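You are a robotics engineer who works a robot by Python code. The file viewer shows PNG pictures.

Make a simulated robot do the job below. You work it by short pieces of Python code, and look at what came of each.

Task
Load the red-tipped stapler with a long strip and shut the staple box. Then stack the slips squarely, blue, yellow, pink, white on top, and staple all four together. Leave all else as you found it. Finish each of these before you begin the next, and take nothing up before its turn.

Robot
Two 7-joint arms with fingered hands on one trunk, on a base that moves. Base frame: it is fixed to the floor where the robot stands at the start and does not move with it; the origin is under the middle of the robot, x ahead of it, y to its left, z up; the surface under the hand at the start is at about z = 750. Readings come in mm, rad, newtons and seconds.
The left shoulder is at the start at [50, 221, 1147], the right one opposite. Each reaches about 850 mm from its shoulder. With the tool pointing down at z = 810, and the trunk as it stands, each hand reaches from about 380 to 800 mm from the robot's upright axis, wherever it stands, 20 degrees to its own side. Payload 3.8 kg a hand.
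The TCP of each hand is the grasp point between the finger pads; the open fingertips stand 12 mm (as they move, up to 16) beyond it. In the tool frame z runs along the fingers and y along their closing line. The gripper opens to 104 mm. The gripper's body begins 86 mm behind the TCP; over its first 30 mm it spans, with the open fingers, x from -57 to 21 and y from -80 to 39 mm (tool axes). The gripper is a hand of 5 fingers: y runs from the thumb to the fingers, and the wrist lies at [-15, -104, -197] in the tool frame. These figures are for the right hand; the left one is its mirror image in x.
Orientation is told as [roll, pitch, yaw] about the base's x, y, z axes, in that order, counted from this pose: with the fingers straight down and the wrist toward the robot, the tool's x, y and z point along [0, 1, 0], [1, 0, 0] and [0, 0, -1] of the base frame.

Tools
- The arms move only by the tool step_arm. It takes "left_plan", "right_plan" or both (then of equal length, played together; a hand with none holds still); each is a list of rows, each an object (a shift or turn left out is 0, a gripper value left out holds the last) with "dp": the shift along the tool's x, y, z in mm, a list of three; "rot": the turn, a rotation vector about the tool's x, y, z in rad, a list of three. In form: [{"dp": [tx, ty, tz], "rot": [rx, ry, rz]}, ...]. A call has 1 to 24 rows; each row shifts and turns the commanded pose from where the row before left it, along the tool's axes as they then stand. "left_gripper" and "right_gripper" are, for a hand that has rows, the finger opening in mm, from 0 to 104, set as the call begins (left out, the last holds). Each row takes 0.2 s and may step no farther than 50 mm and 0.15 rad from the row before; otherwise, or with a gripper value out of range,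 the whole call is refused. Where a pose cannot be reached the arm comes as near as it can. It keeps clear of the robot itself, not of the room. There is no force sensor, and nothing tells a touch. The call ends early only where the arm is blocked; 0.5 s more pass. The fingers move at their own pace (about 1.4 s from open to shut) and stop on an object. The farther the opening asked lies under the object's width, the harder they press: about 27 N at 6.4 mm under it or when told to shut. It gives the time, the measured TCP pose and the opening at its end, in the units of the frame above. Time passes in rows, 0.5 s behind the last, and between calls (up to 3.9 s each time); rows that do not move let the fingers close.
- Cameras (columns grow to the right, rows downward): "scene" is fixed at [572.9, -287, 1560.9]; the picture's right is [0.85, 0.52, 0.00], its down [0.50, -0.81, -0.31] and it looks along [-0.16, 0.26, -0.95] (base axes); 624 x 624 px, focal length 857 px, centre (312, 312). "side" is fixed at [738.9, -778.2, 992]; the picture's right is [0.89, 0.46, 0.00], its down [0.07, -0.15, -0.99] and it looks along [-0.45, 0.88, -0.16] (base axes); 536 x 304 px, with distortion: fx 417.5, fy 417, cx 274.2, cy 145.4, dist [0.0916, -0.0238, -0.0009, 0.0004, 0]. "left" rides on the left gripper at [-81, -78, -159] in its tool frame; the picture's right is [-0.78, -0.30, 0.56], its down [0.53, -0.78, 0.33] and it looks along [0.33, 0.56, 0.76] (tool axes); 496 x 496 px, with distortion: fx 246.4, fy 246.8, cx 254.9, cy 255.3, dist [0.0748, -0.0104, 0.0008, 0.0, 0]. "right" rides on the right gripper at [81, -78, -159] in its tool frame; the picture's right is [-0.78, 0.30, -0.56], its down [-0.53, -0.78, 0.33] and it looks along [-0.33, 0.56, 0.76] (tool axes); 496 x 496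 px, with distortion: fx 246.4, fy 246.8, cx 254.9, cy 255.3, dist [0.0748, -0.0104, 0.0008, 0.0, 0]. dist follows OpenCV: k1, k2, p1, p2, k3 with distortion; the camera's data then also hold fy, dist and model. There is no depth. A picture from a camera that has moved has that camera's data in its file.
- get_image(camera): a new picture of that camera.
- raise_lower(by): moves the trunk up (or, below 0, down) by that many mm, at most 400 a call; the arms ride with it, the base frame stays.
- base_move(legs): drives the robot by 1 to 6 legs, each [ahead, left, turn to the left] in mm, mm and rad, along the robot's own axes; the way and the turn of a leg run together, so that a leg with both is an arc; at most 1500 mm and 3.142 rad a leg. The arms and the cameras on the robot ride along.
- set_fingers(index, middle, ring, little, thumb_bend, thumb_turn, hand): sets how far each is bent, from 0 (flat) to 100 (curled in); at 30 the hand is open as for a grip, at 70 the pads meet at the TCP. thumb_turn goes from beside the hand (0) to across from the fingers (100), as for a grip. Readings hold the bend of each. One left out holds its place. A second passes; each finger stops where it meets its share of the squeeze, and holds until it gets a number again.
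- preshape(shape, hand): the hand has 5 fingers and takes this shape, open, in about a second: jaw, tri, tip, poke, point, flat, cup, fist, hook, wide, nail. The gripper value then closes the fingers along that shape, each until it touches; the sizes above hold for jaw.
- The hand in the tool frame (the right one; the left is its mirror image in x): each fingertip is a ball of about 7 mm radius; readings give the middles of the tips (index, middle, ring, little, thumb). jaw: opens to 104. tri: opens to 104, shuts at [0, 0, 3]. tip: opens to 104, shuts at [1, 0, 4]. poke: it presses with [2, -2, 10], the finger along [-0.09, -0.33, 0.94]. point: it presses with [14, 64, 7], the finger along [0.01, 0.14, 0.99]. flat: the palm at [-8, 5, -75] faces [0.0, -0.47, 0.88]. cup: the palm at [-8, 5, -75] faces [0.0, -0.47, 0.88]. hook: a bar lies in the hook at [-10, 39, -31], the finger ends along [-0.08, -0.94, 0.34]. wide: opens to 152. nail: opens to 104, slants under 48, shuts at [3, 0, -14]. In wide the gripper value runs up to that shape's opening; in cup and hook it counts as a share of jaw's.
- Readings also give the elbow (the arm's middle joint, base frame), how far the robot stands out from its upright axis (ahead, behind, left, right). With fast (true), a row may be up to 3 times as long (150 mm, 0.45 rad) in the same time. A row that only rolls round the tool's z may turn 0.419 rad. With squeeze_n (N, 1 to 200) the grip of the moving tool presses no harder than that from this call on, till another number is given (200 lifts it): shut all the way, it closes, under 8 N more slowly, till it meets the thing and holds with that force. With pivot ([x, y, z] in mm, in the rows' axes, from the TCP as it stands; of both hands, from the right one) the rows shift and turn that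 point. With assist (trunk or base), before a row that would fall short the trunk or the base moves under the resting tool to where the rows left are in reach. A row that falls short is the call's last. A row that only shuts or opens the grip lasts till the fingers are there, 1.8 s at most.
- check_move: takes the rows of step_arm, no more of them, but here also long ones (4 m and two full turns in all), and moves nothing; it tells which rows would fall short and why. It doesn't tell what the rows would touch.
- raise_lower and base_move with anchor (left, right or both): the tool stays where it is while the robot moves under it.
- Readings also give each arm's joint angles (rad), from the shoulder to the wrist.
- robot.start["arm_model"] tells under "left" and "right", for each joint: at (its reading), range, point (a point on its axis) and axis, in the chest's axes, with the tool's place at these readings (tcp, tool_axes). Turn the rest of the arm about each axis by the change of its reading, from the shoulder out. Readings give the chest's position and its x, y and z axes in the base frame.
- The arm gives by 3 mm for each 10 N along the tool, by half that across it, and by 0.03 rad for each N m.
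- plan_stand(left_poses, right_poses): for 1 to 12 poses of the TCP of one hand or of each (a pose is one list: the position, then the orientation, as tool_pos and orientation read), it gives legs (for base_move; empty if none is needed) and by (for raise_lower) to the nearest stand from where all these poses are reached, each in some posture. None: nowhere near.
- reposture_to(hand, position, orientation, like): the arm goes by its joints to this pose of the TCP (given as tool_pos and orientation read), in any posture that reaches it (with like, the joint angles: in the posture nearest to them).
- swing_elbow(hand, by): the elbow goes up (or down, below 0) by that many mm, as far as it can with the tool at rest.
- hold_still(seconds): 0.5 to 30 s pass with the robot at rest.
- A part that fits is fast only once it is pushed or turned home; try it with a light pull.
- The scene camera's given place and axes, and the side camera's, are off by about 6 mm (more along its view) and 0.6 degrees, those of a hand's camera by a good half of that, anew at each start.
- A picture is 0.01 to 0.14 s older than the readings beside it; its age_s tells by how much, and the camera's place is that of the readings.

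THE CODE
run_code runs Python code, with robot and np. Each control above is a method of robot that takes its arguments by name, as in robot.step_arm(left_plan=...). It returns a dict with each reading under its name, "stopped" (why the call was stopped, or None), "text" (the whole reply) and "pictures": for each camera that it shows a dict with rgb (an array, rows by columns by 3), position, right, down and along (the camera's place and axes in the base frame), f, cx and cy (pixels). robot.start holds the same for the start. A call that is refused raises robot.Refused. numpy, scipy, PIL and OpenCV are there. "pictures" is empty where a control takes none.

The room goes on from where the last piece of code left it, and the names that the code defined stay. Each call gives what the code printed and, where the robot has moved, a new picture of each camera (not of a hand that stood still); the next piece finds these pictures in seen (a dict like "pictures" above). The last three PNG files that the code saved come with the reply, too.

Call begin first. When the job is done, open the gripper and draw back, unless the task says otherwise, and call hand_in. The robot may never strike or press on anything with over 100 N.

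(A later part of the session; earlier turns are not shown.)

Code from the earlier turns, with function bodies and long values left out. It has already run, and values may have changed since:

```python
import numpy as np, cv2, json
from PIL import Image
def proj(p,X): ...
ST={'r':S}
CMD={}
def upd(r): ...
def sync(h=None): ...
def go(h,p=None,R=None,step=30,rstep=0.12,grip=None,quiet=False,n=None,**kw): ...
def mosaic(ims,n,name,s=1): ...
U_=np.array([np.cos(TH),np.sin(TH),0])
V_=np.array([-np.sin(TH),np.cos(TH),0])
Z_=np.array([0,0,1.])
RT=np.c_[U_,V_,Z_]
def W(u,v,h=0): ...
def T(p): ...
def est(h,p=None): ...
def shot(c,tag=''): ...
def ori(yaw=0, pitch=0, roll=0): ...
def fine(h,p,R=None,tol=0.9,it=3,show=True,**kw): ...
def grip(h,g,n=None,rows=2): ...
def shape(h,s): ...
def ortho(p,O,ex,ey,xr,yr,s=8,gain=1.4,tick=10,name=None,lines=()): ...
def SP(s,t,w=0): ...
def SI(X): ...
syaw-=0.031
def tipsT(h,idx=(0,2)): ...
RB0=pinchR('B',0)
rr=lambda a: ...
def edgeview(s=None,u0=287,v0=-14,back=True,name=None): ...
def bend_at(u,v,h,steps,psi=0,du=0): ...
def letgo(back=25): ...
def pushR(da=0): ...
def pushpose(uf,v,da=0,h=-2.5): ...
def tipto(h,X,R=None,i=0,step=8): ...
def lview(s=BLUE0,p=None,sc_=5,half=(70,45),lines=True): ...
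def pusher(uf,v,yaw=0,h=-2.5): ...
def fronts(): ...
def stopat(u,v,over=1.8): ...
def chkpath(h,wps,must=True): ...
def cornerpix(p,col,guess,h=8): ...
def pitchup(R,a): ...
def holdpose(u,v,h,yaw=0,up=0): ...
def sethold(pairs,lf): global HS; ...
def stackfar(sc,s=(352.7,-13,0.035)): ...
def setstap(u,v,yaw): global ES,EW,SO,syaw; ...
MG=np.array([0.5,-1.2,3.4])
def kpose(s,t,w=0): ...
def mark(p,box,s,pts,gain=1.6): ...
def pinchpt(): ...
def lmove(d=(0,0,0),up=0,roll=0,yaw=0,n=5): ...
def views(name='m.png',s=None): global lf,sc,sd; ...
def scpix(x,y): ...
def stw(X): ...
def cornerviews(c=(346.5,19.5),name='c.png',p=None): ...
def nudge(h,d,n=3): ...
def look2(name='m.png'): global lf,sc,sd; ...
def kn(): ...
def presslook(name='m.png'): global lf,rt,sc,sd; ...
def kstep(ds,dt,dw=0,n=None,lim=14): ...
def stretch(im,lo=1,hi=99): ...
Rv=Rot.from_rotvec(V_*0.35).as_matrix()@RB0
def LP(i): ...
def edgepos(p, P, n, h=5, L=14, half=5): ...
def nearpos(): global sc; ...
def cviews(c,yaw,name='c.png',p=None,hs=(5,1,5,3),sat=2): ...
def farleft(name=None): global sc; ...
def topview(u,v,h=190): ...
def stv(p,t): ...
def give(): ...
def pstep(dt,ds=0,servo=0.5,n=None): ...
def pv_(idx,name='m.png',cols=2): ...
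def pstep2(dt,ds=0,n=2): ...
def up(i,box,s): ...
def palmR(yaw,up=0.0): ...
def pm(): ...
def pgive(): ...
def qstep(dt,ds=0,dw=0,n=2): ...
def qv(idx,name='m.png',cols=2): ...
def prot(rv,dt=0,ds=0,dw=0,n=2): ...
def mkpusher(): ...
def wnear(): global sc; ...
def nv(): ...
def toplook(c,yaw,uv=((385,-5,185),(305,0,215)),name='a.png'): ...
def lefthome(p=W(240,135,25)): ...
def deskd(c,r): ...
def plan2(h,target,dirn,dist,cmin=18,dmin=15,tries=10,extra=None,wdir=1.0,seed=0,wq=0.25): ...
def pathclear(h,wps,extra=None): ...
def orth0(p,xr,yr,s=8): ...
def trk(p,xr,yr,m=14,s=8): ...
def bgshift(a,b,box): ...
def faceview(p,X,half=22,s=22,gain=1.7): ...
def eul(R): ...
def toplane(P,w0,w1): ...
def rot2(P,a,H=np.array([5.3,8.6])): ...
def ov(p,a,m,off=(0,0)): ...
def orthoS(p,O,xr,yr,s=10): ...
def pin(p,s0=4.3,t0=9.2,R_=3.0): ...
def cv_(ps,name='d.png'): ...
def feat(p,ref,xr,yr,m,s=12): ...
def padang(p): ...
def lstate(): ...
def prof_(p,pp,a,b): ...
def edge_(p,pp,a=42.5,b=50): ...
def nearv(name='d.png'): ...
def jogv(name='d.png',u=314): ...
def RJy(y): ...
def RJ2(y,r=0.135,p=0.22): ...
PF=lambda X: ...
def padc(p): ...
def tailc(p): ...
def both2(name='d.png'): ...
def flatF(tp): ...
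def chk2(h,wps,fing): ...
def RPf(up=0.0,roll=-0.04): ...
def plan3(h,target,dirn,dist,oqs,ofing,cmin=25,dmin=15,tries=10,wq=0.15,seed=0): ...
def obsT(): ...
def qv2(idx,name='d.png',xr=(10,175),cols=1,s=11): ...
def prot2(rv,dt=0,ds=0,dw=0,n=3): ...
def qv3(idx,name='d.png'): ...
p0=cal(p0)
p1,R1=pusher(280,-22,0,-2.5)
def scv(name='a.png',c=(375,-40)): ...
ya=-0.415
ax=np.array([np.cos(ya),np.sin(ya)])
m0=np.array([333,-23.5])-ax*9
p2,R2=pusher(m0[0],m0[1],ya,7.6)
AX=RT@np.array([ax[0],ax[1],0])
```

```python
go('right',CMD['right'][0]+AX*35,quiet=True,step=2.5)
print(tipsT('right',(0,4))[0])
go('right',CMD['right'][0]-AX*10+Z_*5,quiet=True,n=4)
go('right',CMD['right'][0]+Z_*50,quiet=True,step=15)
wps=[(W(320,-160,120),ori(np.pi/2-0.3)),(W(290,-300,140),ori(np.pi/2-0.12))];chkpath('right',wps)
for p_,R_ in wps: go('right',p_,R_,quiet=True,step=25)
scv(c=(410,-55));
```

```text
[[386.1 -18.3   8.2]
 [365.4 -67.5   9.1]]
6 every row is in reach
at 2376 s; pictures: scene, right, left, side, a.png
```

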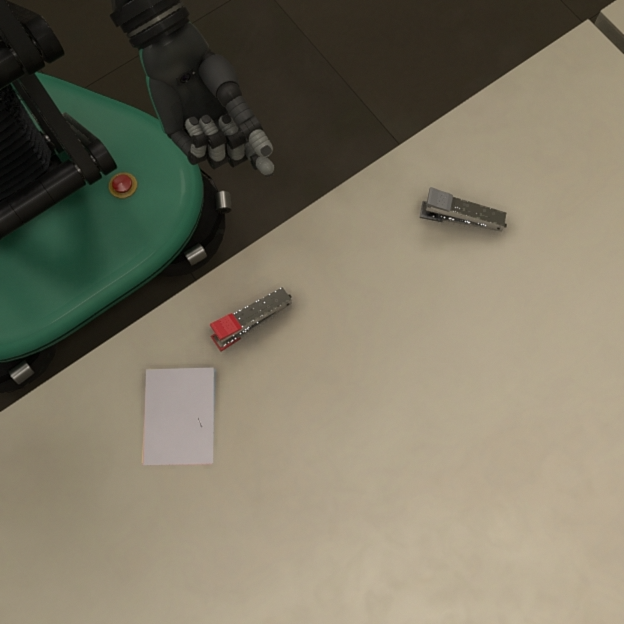

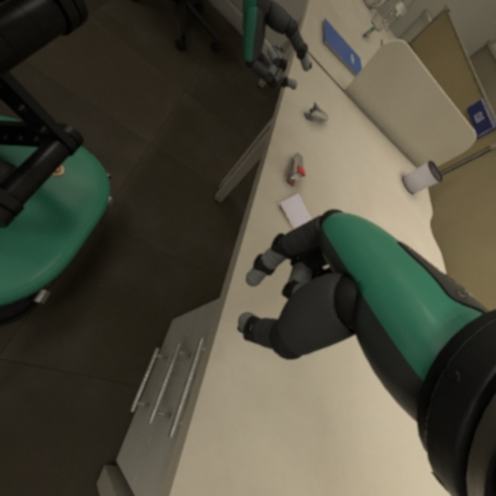

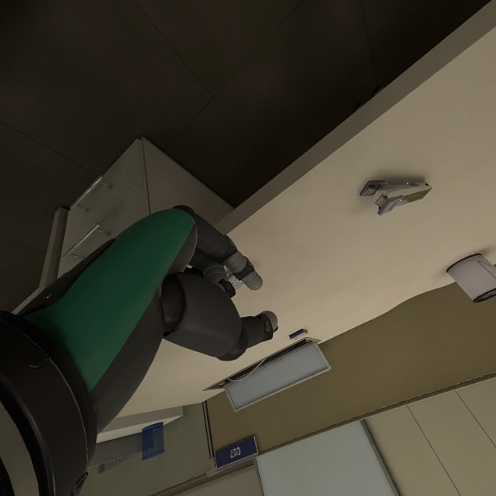

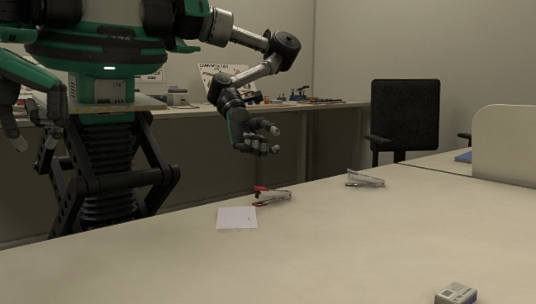

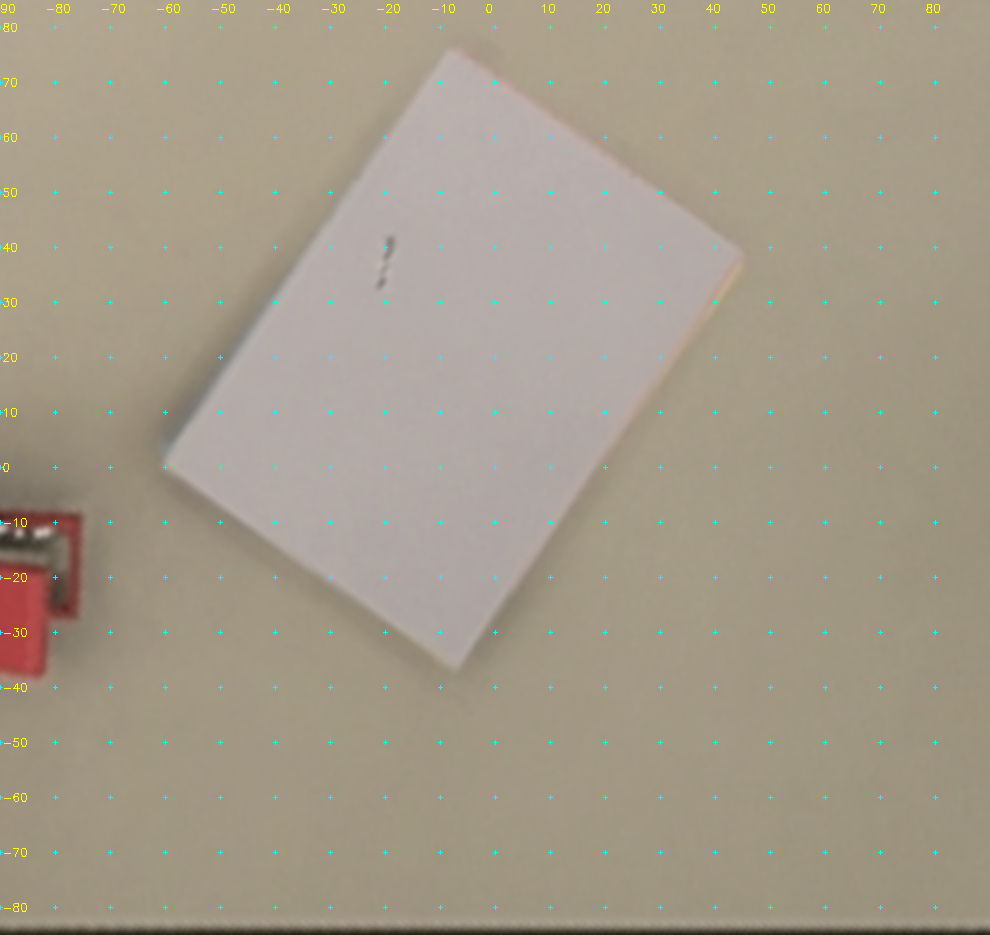

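```python
s=shot('scene');print('pad',padc(s),T(SP(70,32)))
wl=[(W(300,330,140),RB0)];chkpath('left',wl);pathclear('left',wl)
go('left',*wl[0],quiet=True,step=25)
shape('right','tip');grip('right',38,9,rows=6)
RR=ori(syaw);pR=SP(38,19)-RR@MG
RF=ori(np.pi/2);pF=W(490+38,31,19)-RF@MG
wps=[(W(340,-100,130),ori(0.8)),(pR+Z_*70,RR),(pR,RR),(pR+Z_*20,RR),(W(470,70,42),ori(0.8)),(pF+Z_*20,RF),(pF,RF)]
chkpath('right',wps,must=False);pathclear('right',wps)
```

```text
pad [392.281  36.037  32.   ] [391.75   36.308  32.   ]
4 every row is in reach
 leg ikerr 0.0 margin 0.11 other 379 desk 80 obs 115 [ 0.76  1.78 -1.26  2.33 -0.01 -0.55 -1.51]
right gap 38.6 tips [[-0.3, 25.5, 4.1], [-9.7, -4.4, -48.7], [-24.8, -6.7, -55.2], [-35.4, -7.9, -62.0], [-0.4, -27.0, 3.6]] bend [55.0, 93.0, 95.0, 96.0, 55.0, 100.0]
18 right hand would fall short: row 16, 17, 18 (row 16: the arm is stretched; short by 25.0 mm and 0.262 rad; the last pose is in reach with the trunk moved by -150.0 mm; with assist the robot looks for a place from which the rows are in reach)
 leg ikerr 0.0 margin 0.54 other 356 desk 118 obs 113 [ 1.21  0.8  -1.2   1.94  1.06 -1.07  0.31]
 leg ikerr 0.0 margin 0.43 other 157 desk 80 obs 44 [ 1.24  0.02 -1.31  1.34  0.44 -1.46  1.25]
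 leg ikerr 0.0 margin 0.40 other 127 desk 10 obs -25 [ 1.13 -0.   -1.36  1.22  0.35 -1.33  1.28]
 leg ikerr 0.0 margin 0.40 other 131 desk 20 obs -15 [ 1.14  0.   -1.32  1.26  0.35 -1.38  1.25]
 leg ikerr 0.0 margin 0.35 other 143 desk 30 obs -4 [ 1.25 -0.05 -1.19  0.78  0.99 -0.86 -0.04]
 leg ikerr 83.1 margin 0.21 other 241 desk 21 obs 28 [ 1.31 -0.11 -1.01  0.42  1.46 -1.17 -1.26]
 leg ikerr 89.1 margin 0.29 other 277 desk 4 obs 19 [ 1.28 -0.11 -1.03  0.42  1.47 -1.15 -1.28]
at 2381 s; pictures: scene, right, left, side
```

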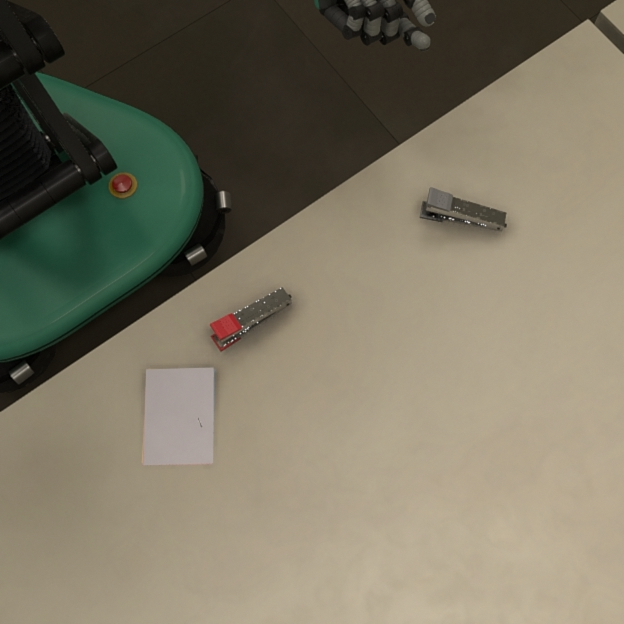

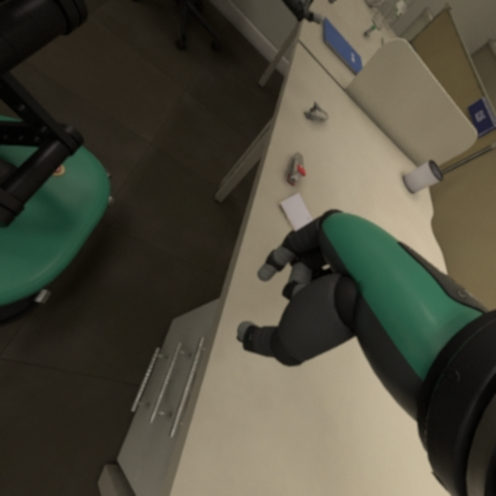

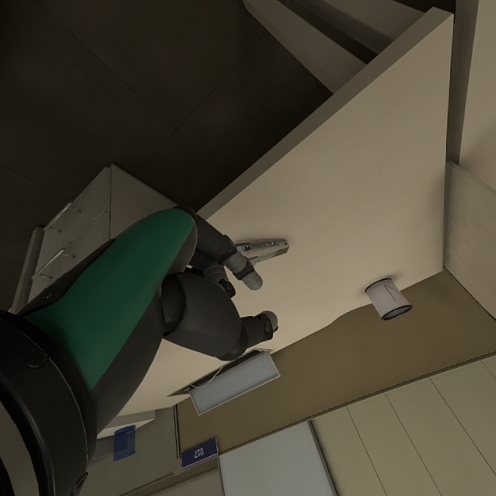

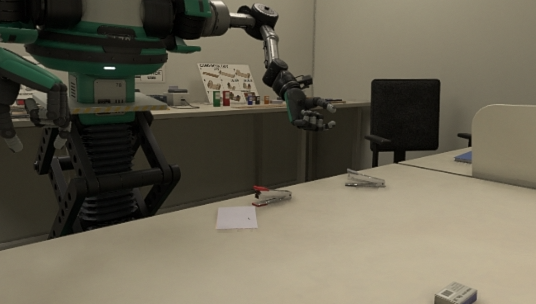

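```python
print({k:v for k,v in ST['r'].items() if 'base' in k or 'stands' in k or 'chest' in k})
for d in (100,150):
    D=U_*d
    w2=[(W(340,-100,130),ori(0.8))]+[(p-D,R) for p,R in wps[1:]]
    chkpath('right',w2,must=False);pathclear('right',w2)
chkpath('left',[(W(300,330,200),RB0)],must=False);pathclear('left',[(W(300,330,200),RB0)])
```

```text
{'stands out': [514.0, 346.0, 578.0, 562.0], 'chest position': [-156.7, 9.8, 1152.7], 'chest axes': [[0.9189, -0.3685, -0.1411], [0.3722, 0.9281, 0.0], [0.1309, -0.0525, 0.99]]}
17 every row is in reach
 leg ikerr 0.0 margin 0.54 other 356 desk 118 obs 113 [ 1.21  0.8  -1.2   1.94  1.06 -1.07  0.31]
 leg ikerr 0.0 margin 0.32 other 114 desk 86 obs 82 [ 1.15  0.1  -1.38  1.71  0.37 -1.69  1.43]
 leg ikerr 0.0 margin 0.36 other 97 desk 26 obs 42 [ 1.04  0.1  -1.44  1.6   0.26 -1.55  1.45]
 leg ikerr 0.0 margin 0.40 other 97 desk 33 obs 51 [ 1.03  0.1  -1.39  1.64  0.26 -1.6   1.41]
 leg ikerr 0.0 margin 0.49 other 107 desk 30 obs 2 [ 1.15  0.21 -1.31  1.4   0.77 -0.99  0.39]
 leg ikerr 0.0 margin 0.38 other 211 desk 30 obs -4 [ 1.26 -0.02 -1.07  0.66  1.48 -1.16 -1.12]
 leg ikerr 0.0 margin 0.34 other 256 desk 10 obs 5 [ 1.24 -0.06 -1.04  0.57  1.45 -1.14 -1.18]
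18 every row is in reach
 leg ikerr 0.0 margin 0.54 other 356 desk 118 obs 113 [ 1.21  0.8  -1.2   1.94  1.06 -1.07  0.31]
 leg ikerr 0.0 margin 0.21 other 102 desk 104 obs 89 [ 1.1   0.1  -1.42  1.85  0.33 -1.8   1.5 ]
 leg ikerr 0.0 margin 0.26 other 96 desk 59 obs 64 [ 0.99  0.12 -1.48  1.74  0.21 -1.66  1.52]
 leg ikerr 0.0 margin 0.30 other 96 desk 65 obs 71 [ 0.97  0.11 -1.43  1.78  0.2  -1.71  1.47]
 leg ikerr 0.0 margin 0.38 other 106 desk 30 obs 37 [ 1.09  0.27 -1.33  1.61  0.67 -1.06  0.53]
 leg ikerr 0.0 margin 0.58 other 193 desk 30 obs -2 [ 1.18  0.18 -1.17  1.09  1.46 -1.11 -0.87]
 leg ikerr 0.0 margin 0.56 other 229 desk 10 obs -17 [ 1.14  0.16 -1.15  1.05  1.43 -1.1  -0.91]
1 every row is in reach
 leg ikerr 0.0 margin 0.09 other 528 desk 127 obs 145 [ 0.95  1.89 -1.26  2.43  0.35 -0.55 -1.78]
at 2381 s; pictures: scene, side
```

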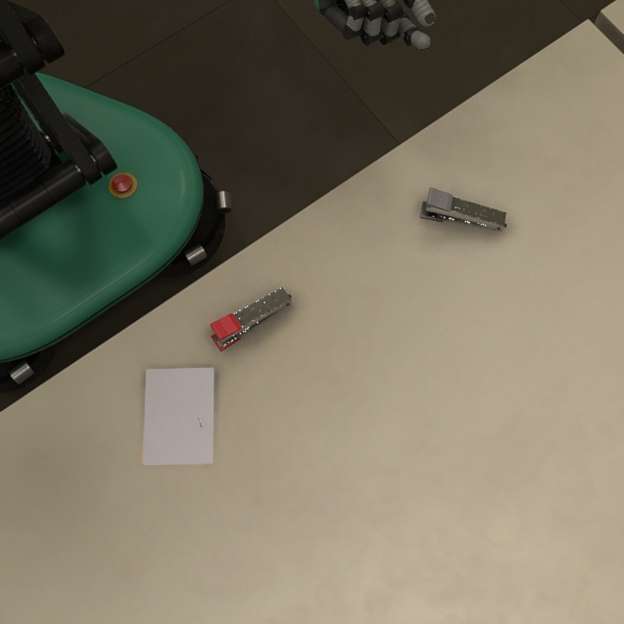

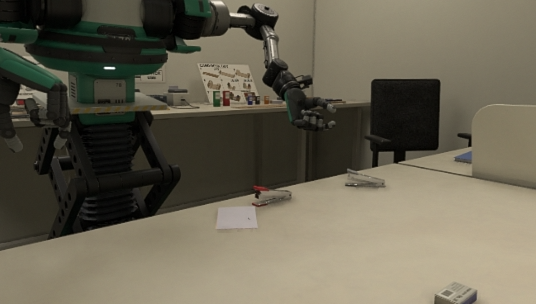

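```python
go('left',W(300,330,185),RB0,quiet=True,step=22)
r=upd(robot.base_move(legs=[[150,0,0]]));print(r['stopped'],r['text'][:300]);sync()
print(T(CMD['left'][0]),T(CMD['right'][0]))
w3=[(W(450,-100,130),ori(0.8)),(pR+Z_*70,RR)]
chkpath('right',w3+wps[2:]);pathclear('right',w3)
```

```text
None time: 2384.8
left_tool_pos: [539.0, 135.3, 934.6]
left_orientation: [0.746, 1.568, -2.786]
left_finger_gap: 18.3
left_shape: tip
left_bend: [61.0, 93.0, 95.0, 96.0, 63.0, 100.0]
left_fingertips: [[0.3, 17.6, 3.6], [7.8, -3.7, -47.1], [25.8, -7.3, -54.8], [35.7, -8.0, -61.6], [-0.6, -18.2, 3.5]]
left
[445.942 331.607 185.1  ] [ 440.391 -302.148  138.5  ]
18 every row is in reach
 leg ikerr 0.0 margin 0.43 other 343 desk 118 obs 151 [ 1.16  0.86 -1.2   2.08  1.   -1.08  0.39]
 leg ikerr 0.0 margin 0.22 other 100 desk 80 obs 44 [ 1.07  0.11 -1.4   1.84  0.31 -1.79  1.48]
at 2385 s; pictures: scene, right, left, side
```

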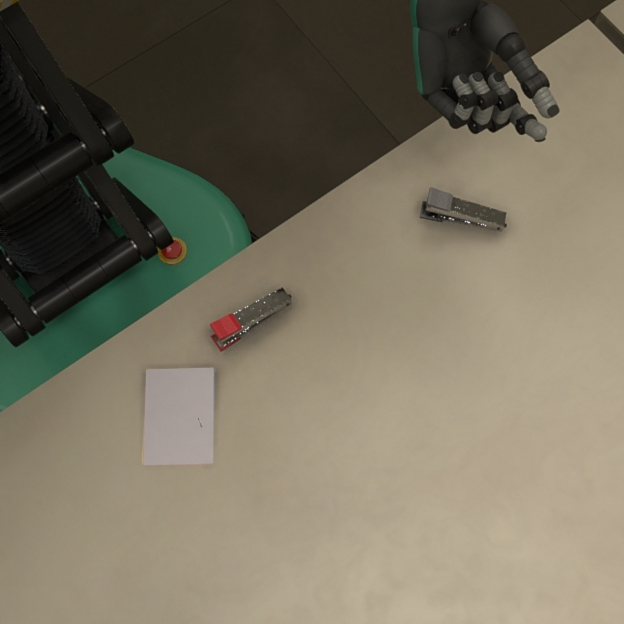

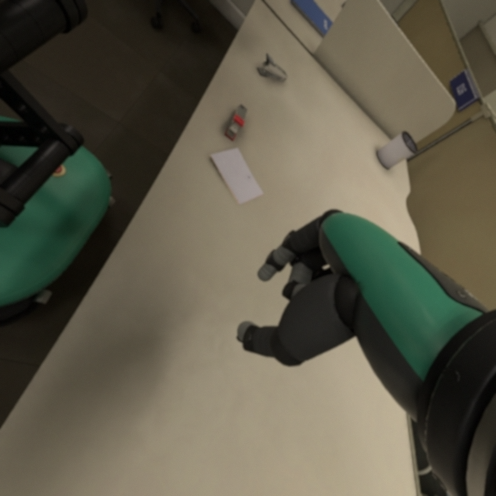

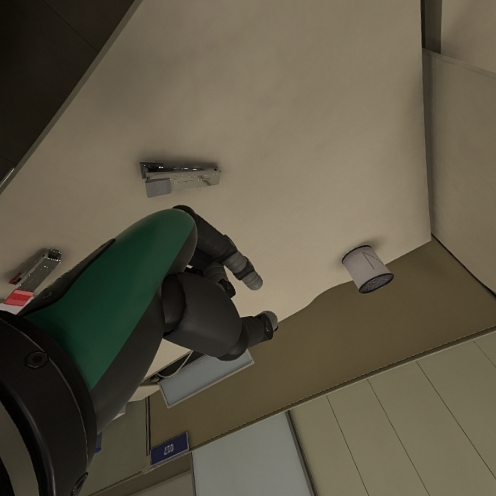

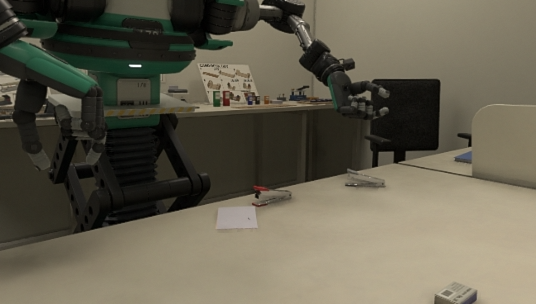

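```python
setstap(393.2,106.1,-0.015);RR=ori(syaw);pR=SP(38,19)-RR@MG
for p_,R_ in [(W(450,-100,130),ori(0.8)),(pR+Z_*70,RR)]: go('right',p_,R_,quiet=True,step=22)
fine('right',pR+Z_*32,RR,step=15)
r=shot('right');print('pad by right cam',padc(r),T(SP(70,32)));print(SI(r['B'][[0,4]]))
Image.fromarray(np.vstack([stv(r,19),stv(r,3)])).save('a.png')
```

```text
right at [394.573  66.798  56.208] err [ 0.75  -0.789  1.808] 0.002 k 3 gap 38.6 q [ 1.18  0.13 -1.58  1.79  0.41 -1.66  1.64]
pad by right cam [395.011  38.863  32.   ] [392.15   36.108  32.   ]
[[ 39.6  52.1  27.5]
 [ 39.6  52.7 -25. ]]
at 2393 s; pictures: scene, right, left, side, a.png
```

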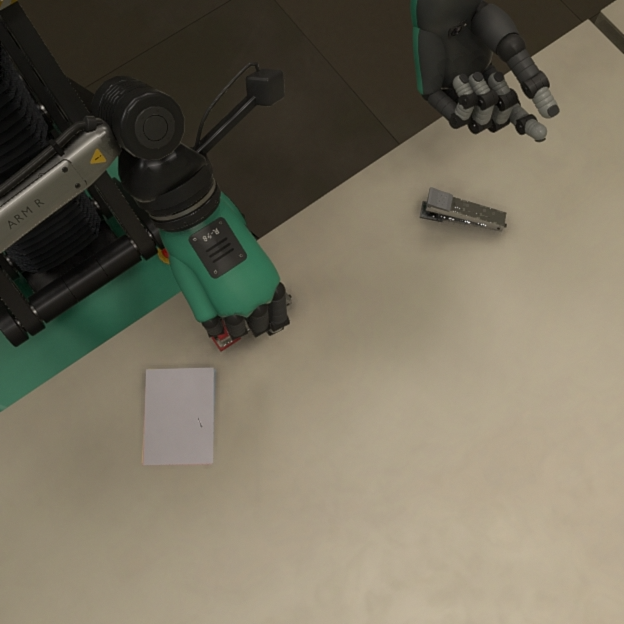

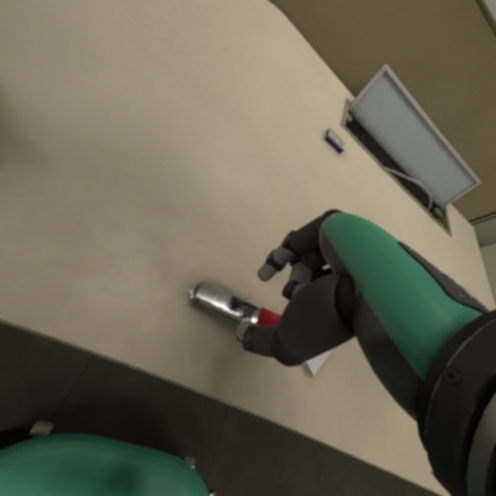

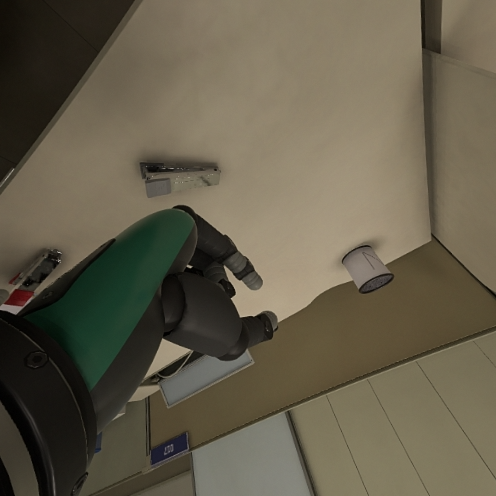

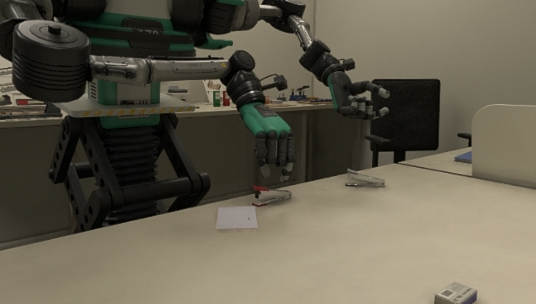

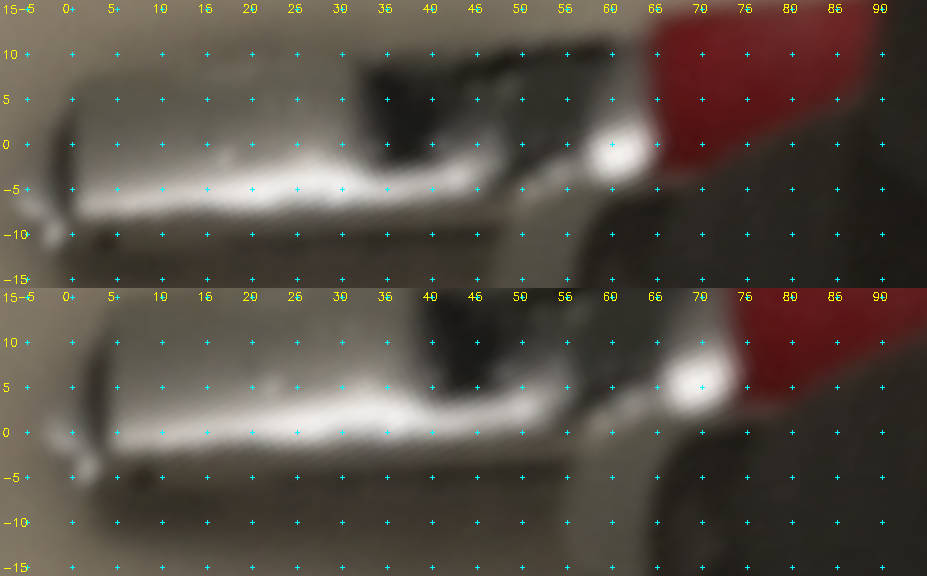

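```python
pR=SP(38,18.5,1.2)-RR@MG
fine('right',pR,RR,step=8)
grip('right',0,9,rows=8)
go('right',CMD['right'][0]+Z_*12,quiet=True,step=4)
print(ST['r']['right_finger_gap'])
sd=shot('side');r=shot('right')
Image.fromarray(cv2.resize(sd['rgb'][150:240,215:335],None,fx=8,fy=8,interpolation=cv2.INTER_CUBIC)).save('a.png')
```

```text
right at [394.878  67.843  22.114] err [-0.144  0.275  0.214] 0.005 k 3 gap 38.6 q [ 1.16  0.12 -1.63  1.73  0.37 -1.6   1.66]
right gap 10.6 tips [[1.4, 10.7, 4.2], [-9.1, -2.4, -57.2], [-25.1, -4.9, -64.6], [-37.5, -3.9, -71.1], [0.1, -16.7, 2.6]] bend [67.0, 100.0, 100.0, 100.0, 64.0, 100.0]
10.7
at 2400 s; pictures: scene, right, side, a.png
```

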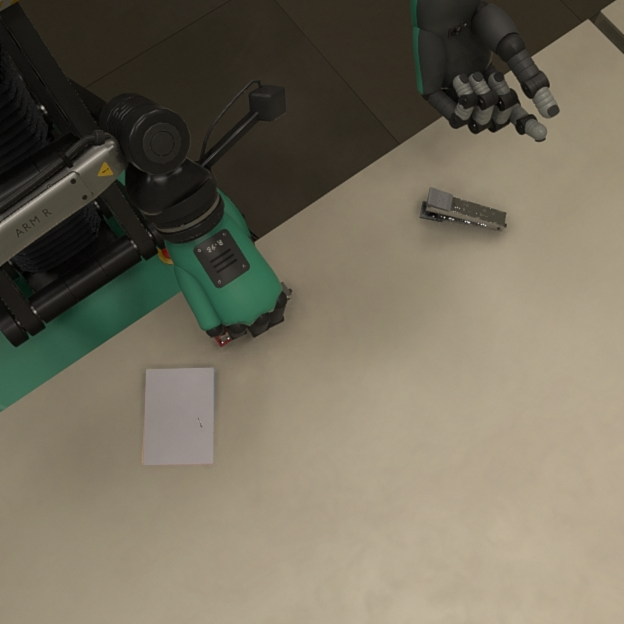

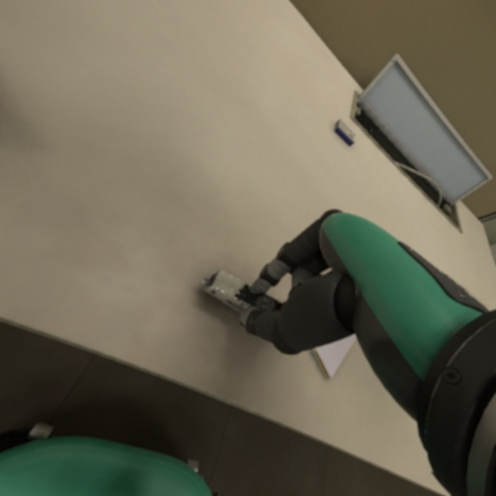

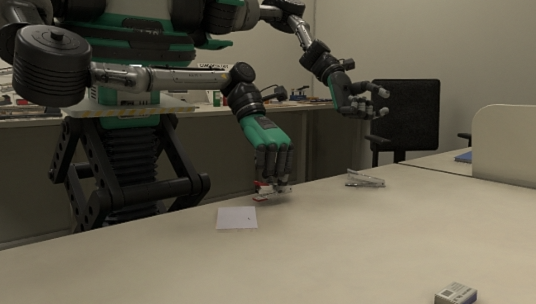

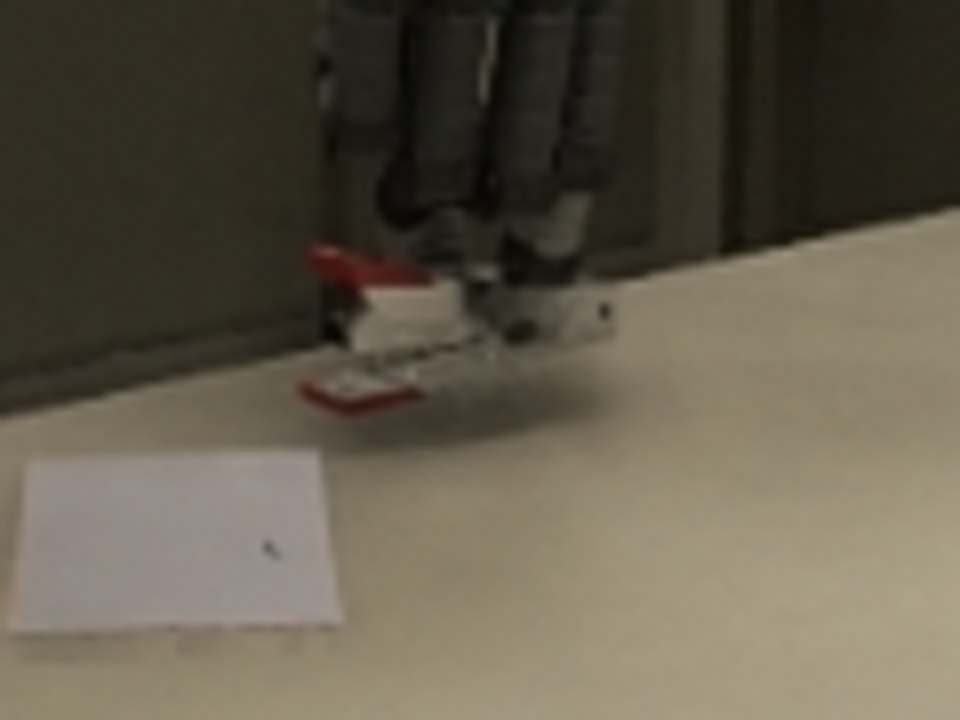

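```python
RF=ori(np.pi/2-0.03);pF=W(490+38,32,18.5)-RF@MG
w4=[(W(420,78,36),ori(0.25)),(W(470,70,36),ori(0.8)),(pF+Z_*14,RF)]
chkpath('right',w4+[(pF,RF)])
for p_,R_ in w4: go('right',p_,R_,quiet=True,step=10,rstep=0.08)
fine('right',pF+Z_*5,RF,step=4,it=1)
print(ST['r']['right_finger_gap'])
sd=shot('side');x,y=proj(sd,W(530,32,15)) if 'proj' in globals() else (330,230)
x,y=int(x),int(y)
Image.fromarray(cv2.resize(sd['rgb'][y-45:y+35,x-60:x+60],None,fx=8,fy=8,interpolation=cv2.INTER_CUBIC)).save('a.png')
```

```text
7 every row is in reach
right at [529.119  33.223  26.479] err [ 0.583  0.039 -0.421] 0.004 k 0 gap 10.6 q [ 1.33  0.21 -1.51  1.04  1.76 -0.9  -0.9 ]
10.6
at 2407 s; pictures: scene, right, side, a.png
```

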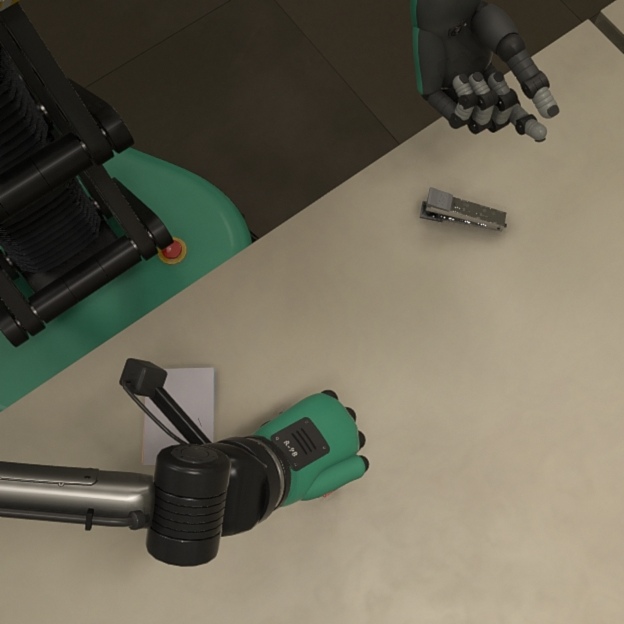

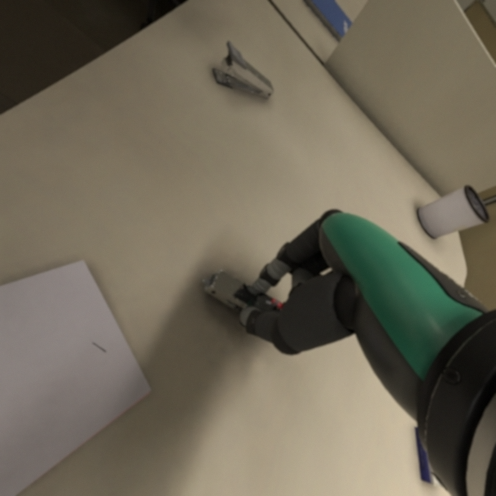

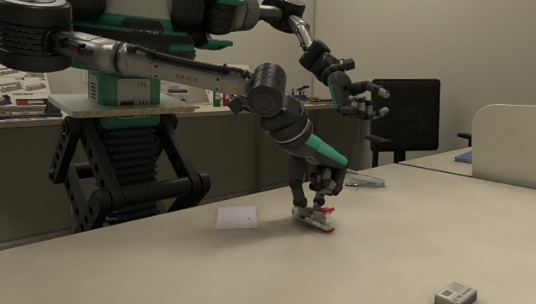

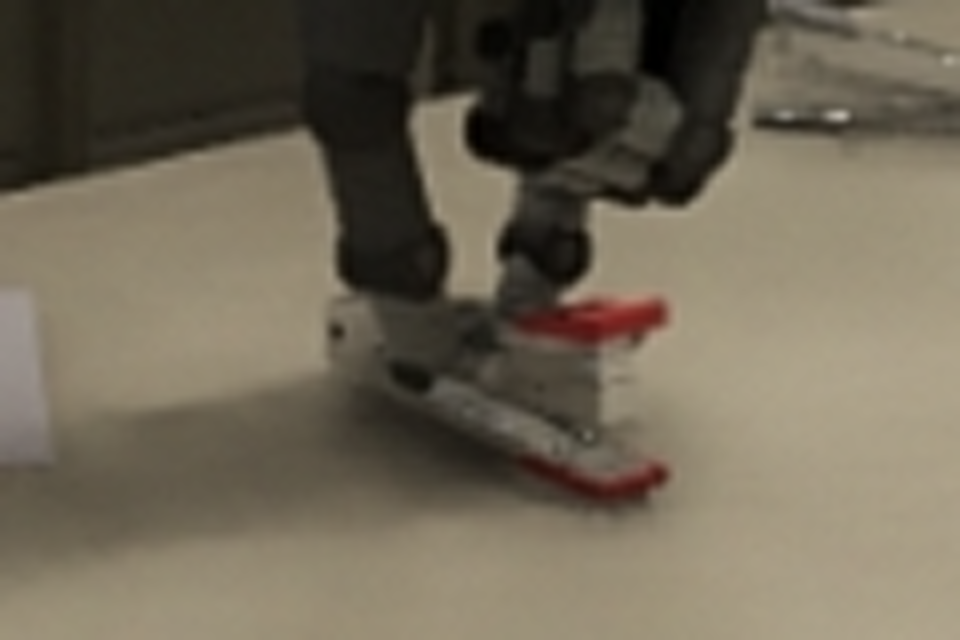

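```python
go('right',CMD['right'][0]-Z_*5.5,quiet=True,n=4);print(T(est('right')[0]))
grip('right',40,9,rows=7)
go('right',CMD['right'][0]+Z_*30,quiet=True,step=8)
go('right',CMD['right'][0]+Z_*70,quiet=True,step=20)
w5=[(W(440,-300,150),ori(np.pi/2-0.12))];chkpath('right',w5)
go('right',*w5[0],quiet=True,step=25)
s=shot('scene')
mosaic([ortho(p,W(470,100,8),-V_,U_,(-260,240),(-160,160),s=1.9,gain=1.1,tick=50) for p in (p0,s)],2,'d.png')
```

```text
[529.501  33.672  21.18 ]
right gap 38.1 tips [[0.3, 26.8, 5.5], [-8.9, -4.5, -47.1], [-25.0, -7.3, -55.1], [-35.8, -9.3, -61.7], [0.6, -28.5, 2.9]] bend [54.0, 93.0, 95.0, 96.0, 55.0, 100.0]
6 every row is in reach
at 2416 s; pictures: scene, right, side, d.png
```

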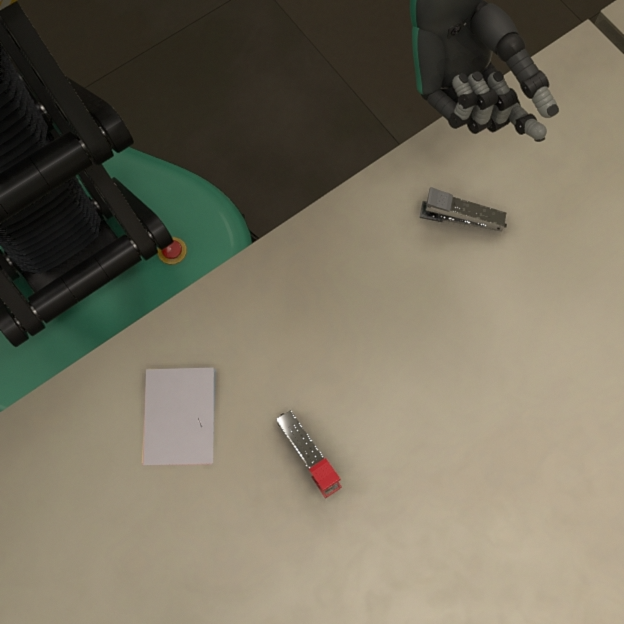

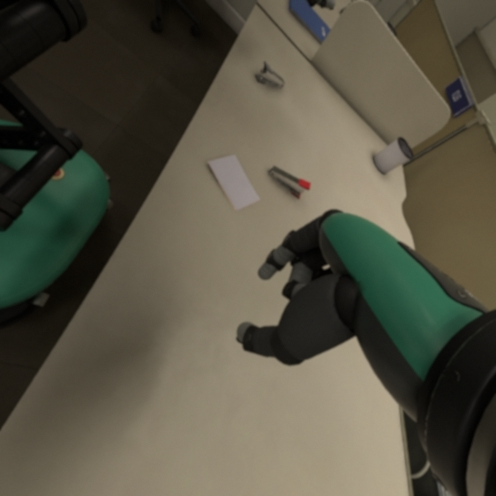

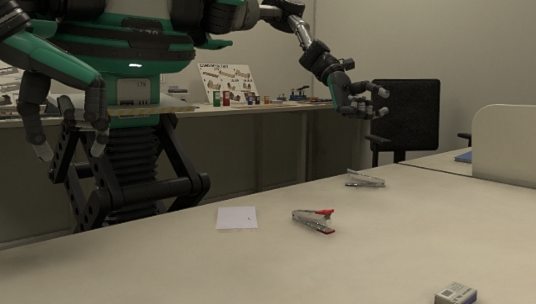

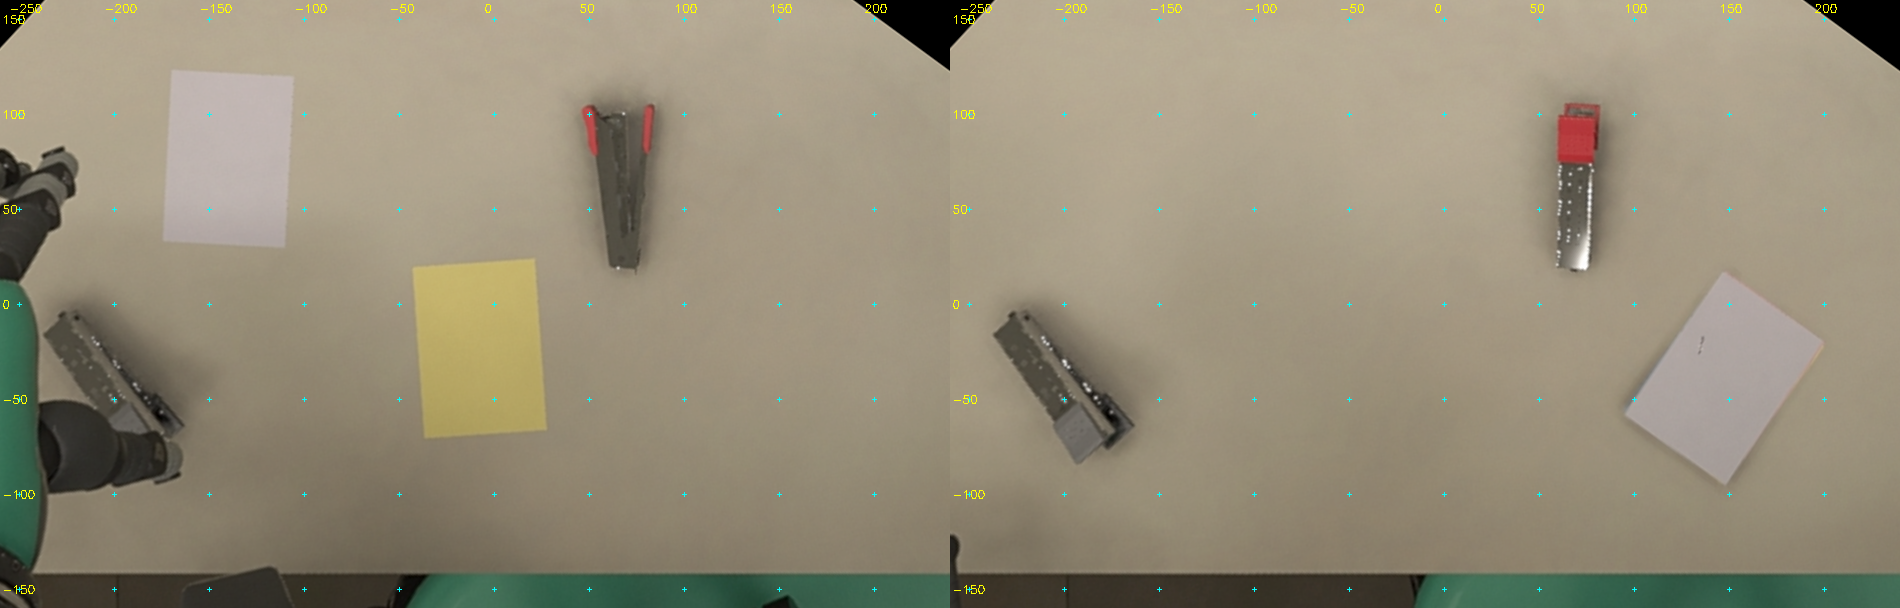

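```python
setstap(490,31,np.pi/2-0.03)
def obsT():
    E=[list(W(u,v,h))+[r] for u,v,h,r in((403,275,20,20),(418,288,17,17),(432,301,14,15),(446,314,12,13),(460,326,10,13))]
    E+=[list(SP(s,17))+[19] for s in(10,40,70)]
    return np.array(E)
w6=[(W(450,100,130),RB0),(W(600,-25,135),RB0),(topview(500,-10,230),Rv),(topview(470,-50,215),Rv),(topview(470,-50,150),Rv),(topview(400,-25,150),Rv)]
chkpath('left',w6,must=False);pathclear('left',w6)
for p,R in w6: print(T(p).round())
a=robot.start['pictures']['side']['rgb'];b=shot('side')['rgb']
Image.fromarray(cv2.resize(np.vstack([np.array(a),b]),None,fx=2.2,fy=2.2,interpolation=cv2.INTER_CUBIC)).save('a.png')
```

```text
15 every row is in reach
 leg ikerr 0.0 margin 0.03 other 304 desk 79 obs 78 [ 0.8   0.97 -1.33  2.37 -0.06 -1.37 -1.7 ]
 leg ikerr 0.0 margin 0.20 other 166 desk 80 obs 47 [ 1.08  0.39 -1.34  1.69  0.11 -1.31 -1.82]
 leg ikerr 0.0 margin 0.49 other 110 desk 69 obs 74 [ 1.24  0.09 -1.34  1.26  0.55 -1.33 -1.99]
 leg ikerr 0.0 margin 0.41 other 63 desk 54 obs 117 [ 1.24  0.01 -1.43  1.24  0.54 -1.34 -1.88]
 leg ikerr 0.0 margin 0.37 other 53 desk -11 obs 124 [ 1.18 -0.03 -1.51  1.09  0.5  -1.2  -1.84]
 leg ikerr 0.0 margin 0.44 other 63 desk -11 obs 103 [ 1.13  0.15 -1.56  1.49  0.43 -1.35 -1.69]
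[450. 100. 130.]
[600. -25. 135.]
[623. -91. 102.]
[ 593. -131.   87.]
[ 593. -131.   22.]
[ 523. -106.   22.]
at 2416 s; pictures: scene, side, a.png
```

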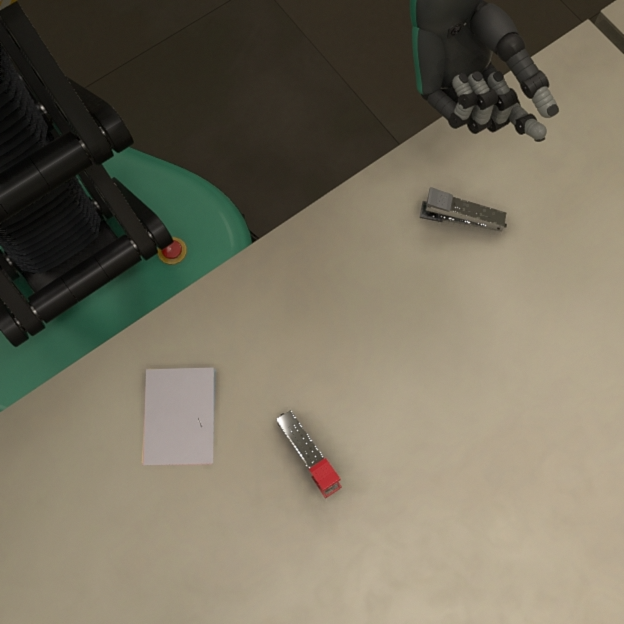

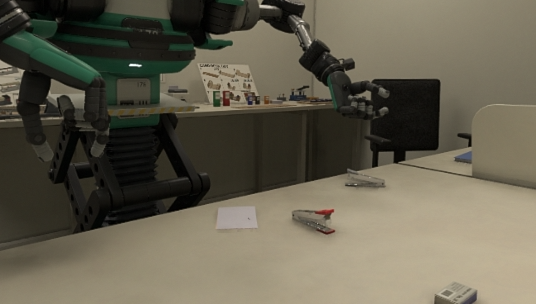

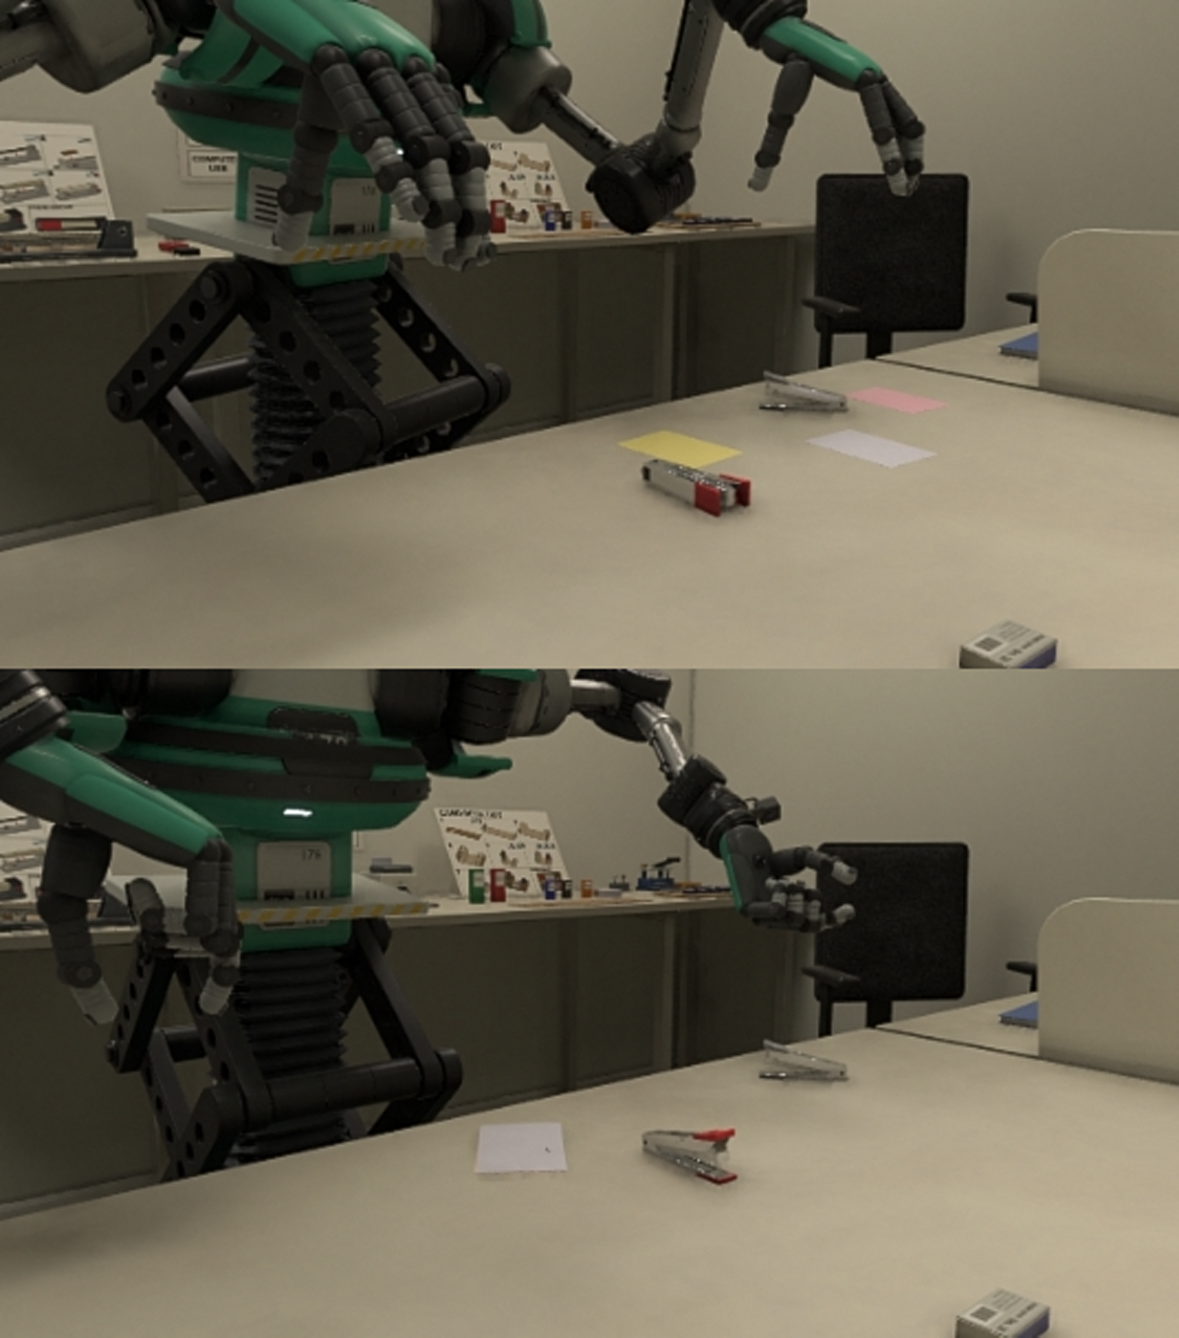

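```python
w6=[(W(520,180,170),RB0),(W(600,-25,150),RB0),(topview(500,-10,235),Rv),(topview(470,-45,195),Rv),(topview(400,-15,195),Rv)]
chkpath('left',w6);pathclear('left',w6)
TL=[]
for i,(p_,R_) in enumerate(w6):
    go('left',p_,R_,quiet=True,step=22)
    if i>=3: TL.append(shot('left'))
yaw=-0.61;ey=RT@np.array([np.cos(yaw),np.sin(yaw),0]);ex=np.cross(ey,Z_)
ims=[]
for l in TL:
    im=ortho(l,W(429.5,-47.5,3),ex,ey,(-42,42),(-54,54),s=10,gain=1.15,tick=10)
    hsv=cv2.cvtColor(im,cv2.COLOR_RGB2HSV).astype(float);hsv[...,1]=np.clip(hsv[...,1]*1.5,0,255);ims.append(cv2.cvtColor(hsv.astype(np.uint8),cv2.COLOR_HSV2RGB))
mosaic(ims,2,'d.png')
```

```text
13 every row is in reach
 leg ikerr 0.0 margin 0.11 other 368 desk 119 obs 91 [ 1.    1.19 -1.26  2.27  0.25 -1.1  -1.81]
 leg ikerr 0.0 margin 0.27 other 166 desk 99 obs 69 [ 1.17  0.41 -1.4   1.72  0.18 -1.33 -1.78]
 leg ikerr 0.0 margin 0.51 other 112 desk 74 obs 80 [ 1.29  0.1  -1.4   1.26  0.61 -1.32 -1.95]
 leg ikerr 0.0 margin 0.42 other 63 desk 34 obs 109 [ 1.26  0.02 -1.5   1.22  0.57 -1.29 -1.84]
 leg ikerr 0.0 margin 0.49 other 74 desk 34 obs 99 [ 1.23  0.21 -1.56  1.61  0.53 -1.42 -1.67]
at 2425 s; pictures: scene, left, side, d.png
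```

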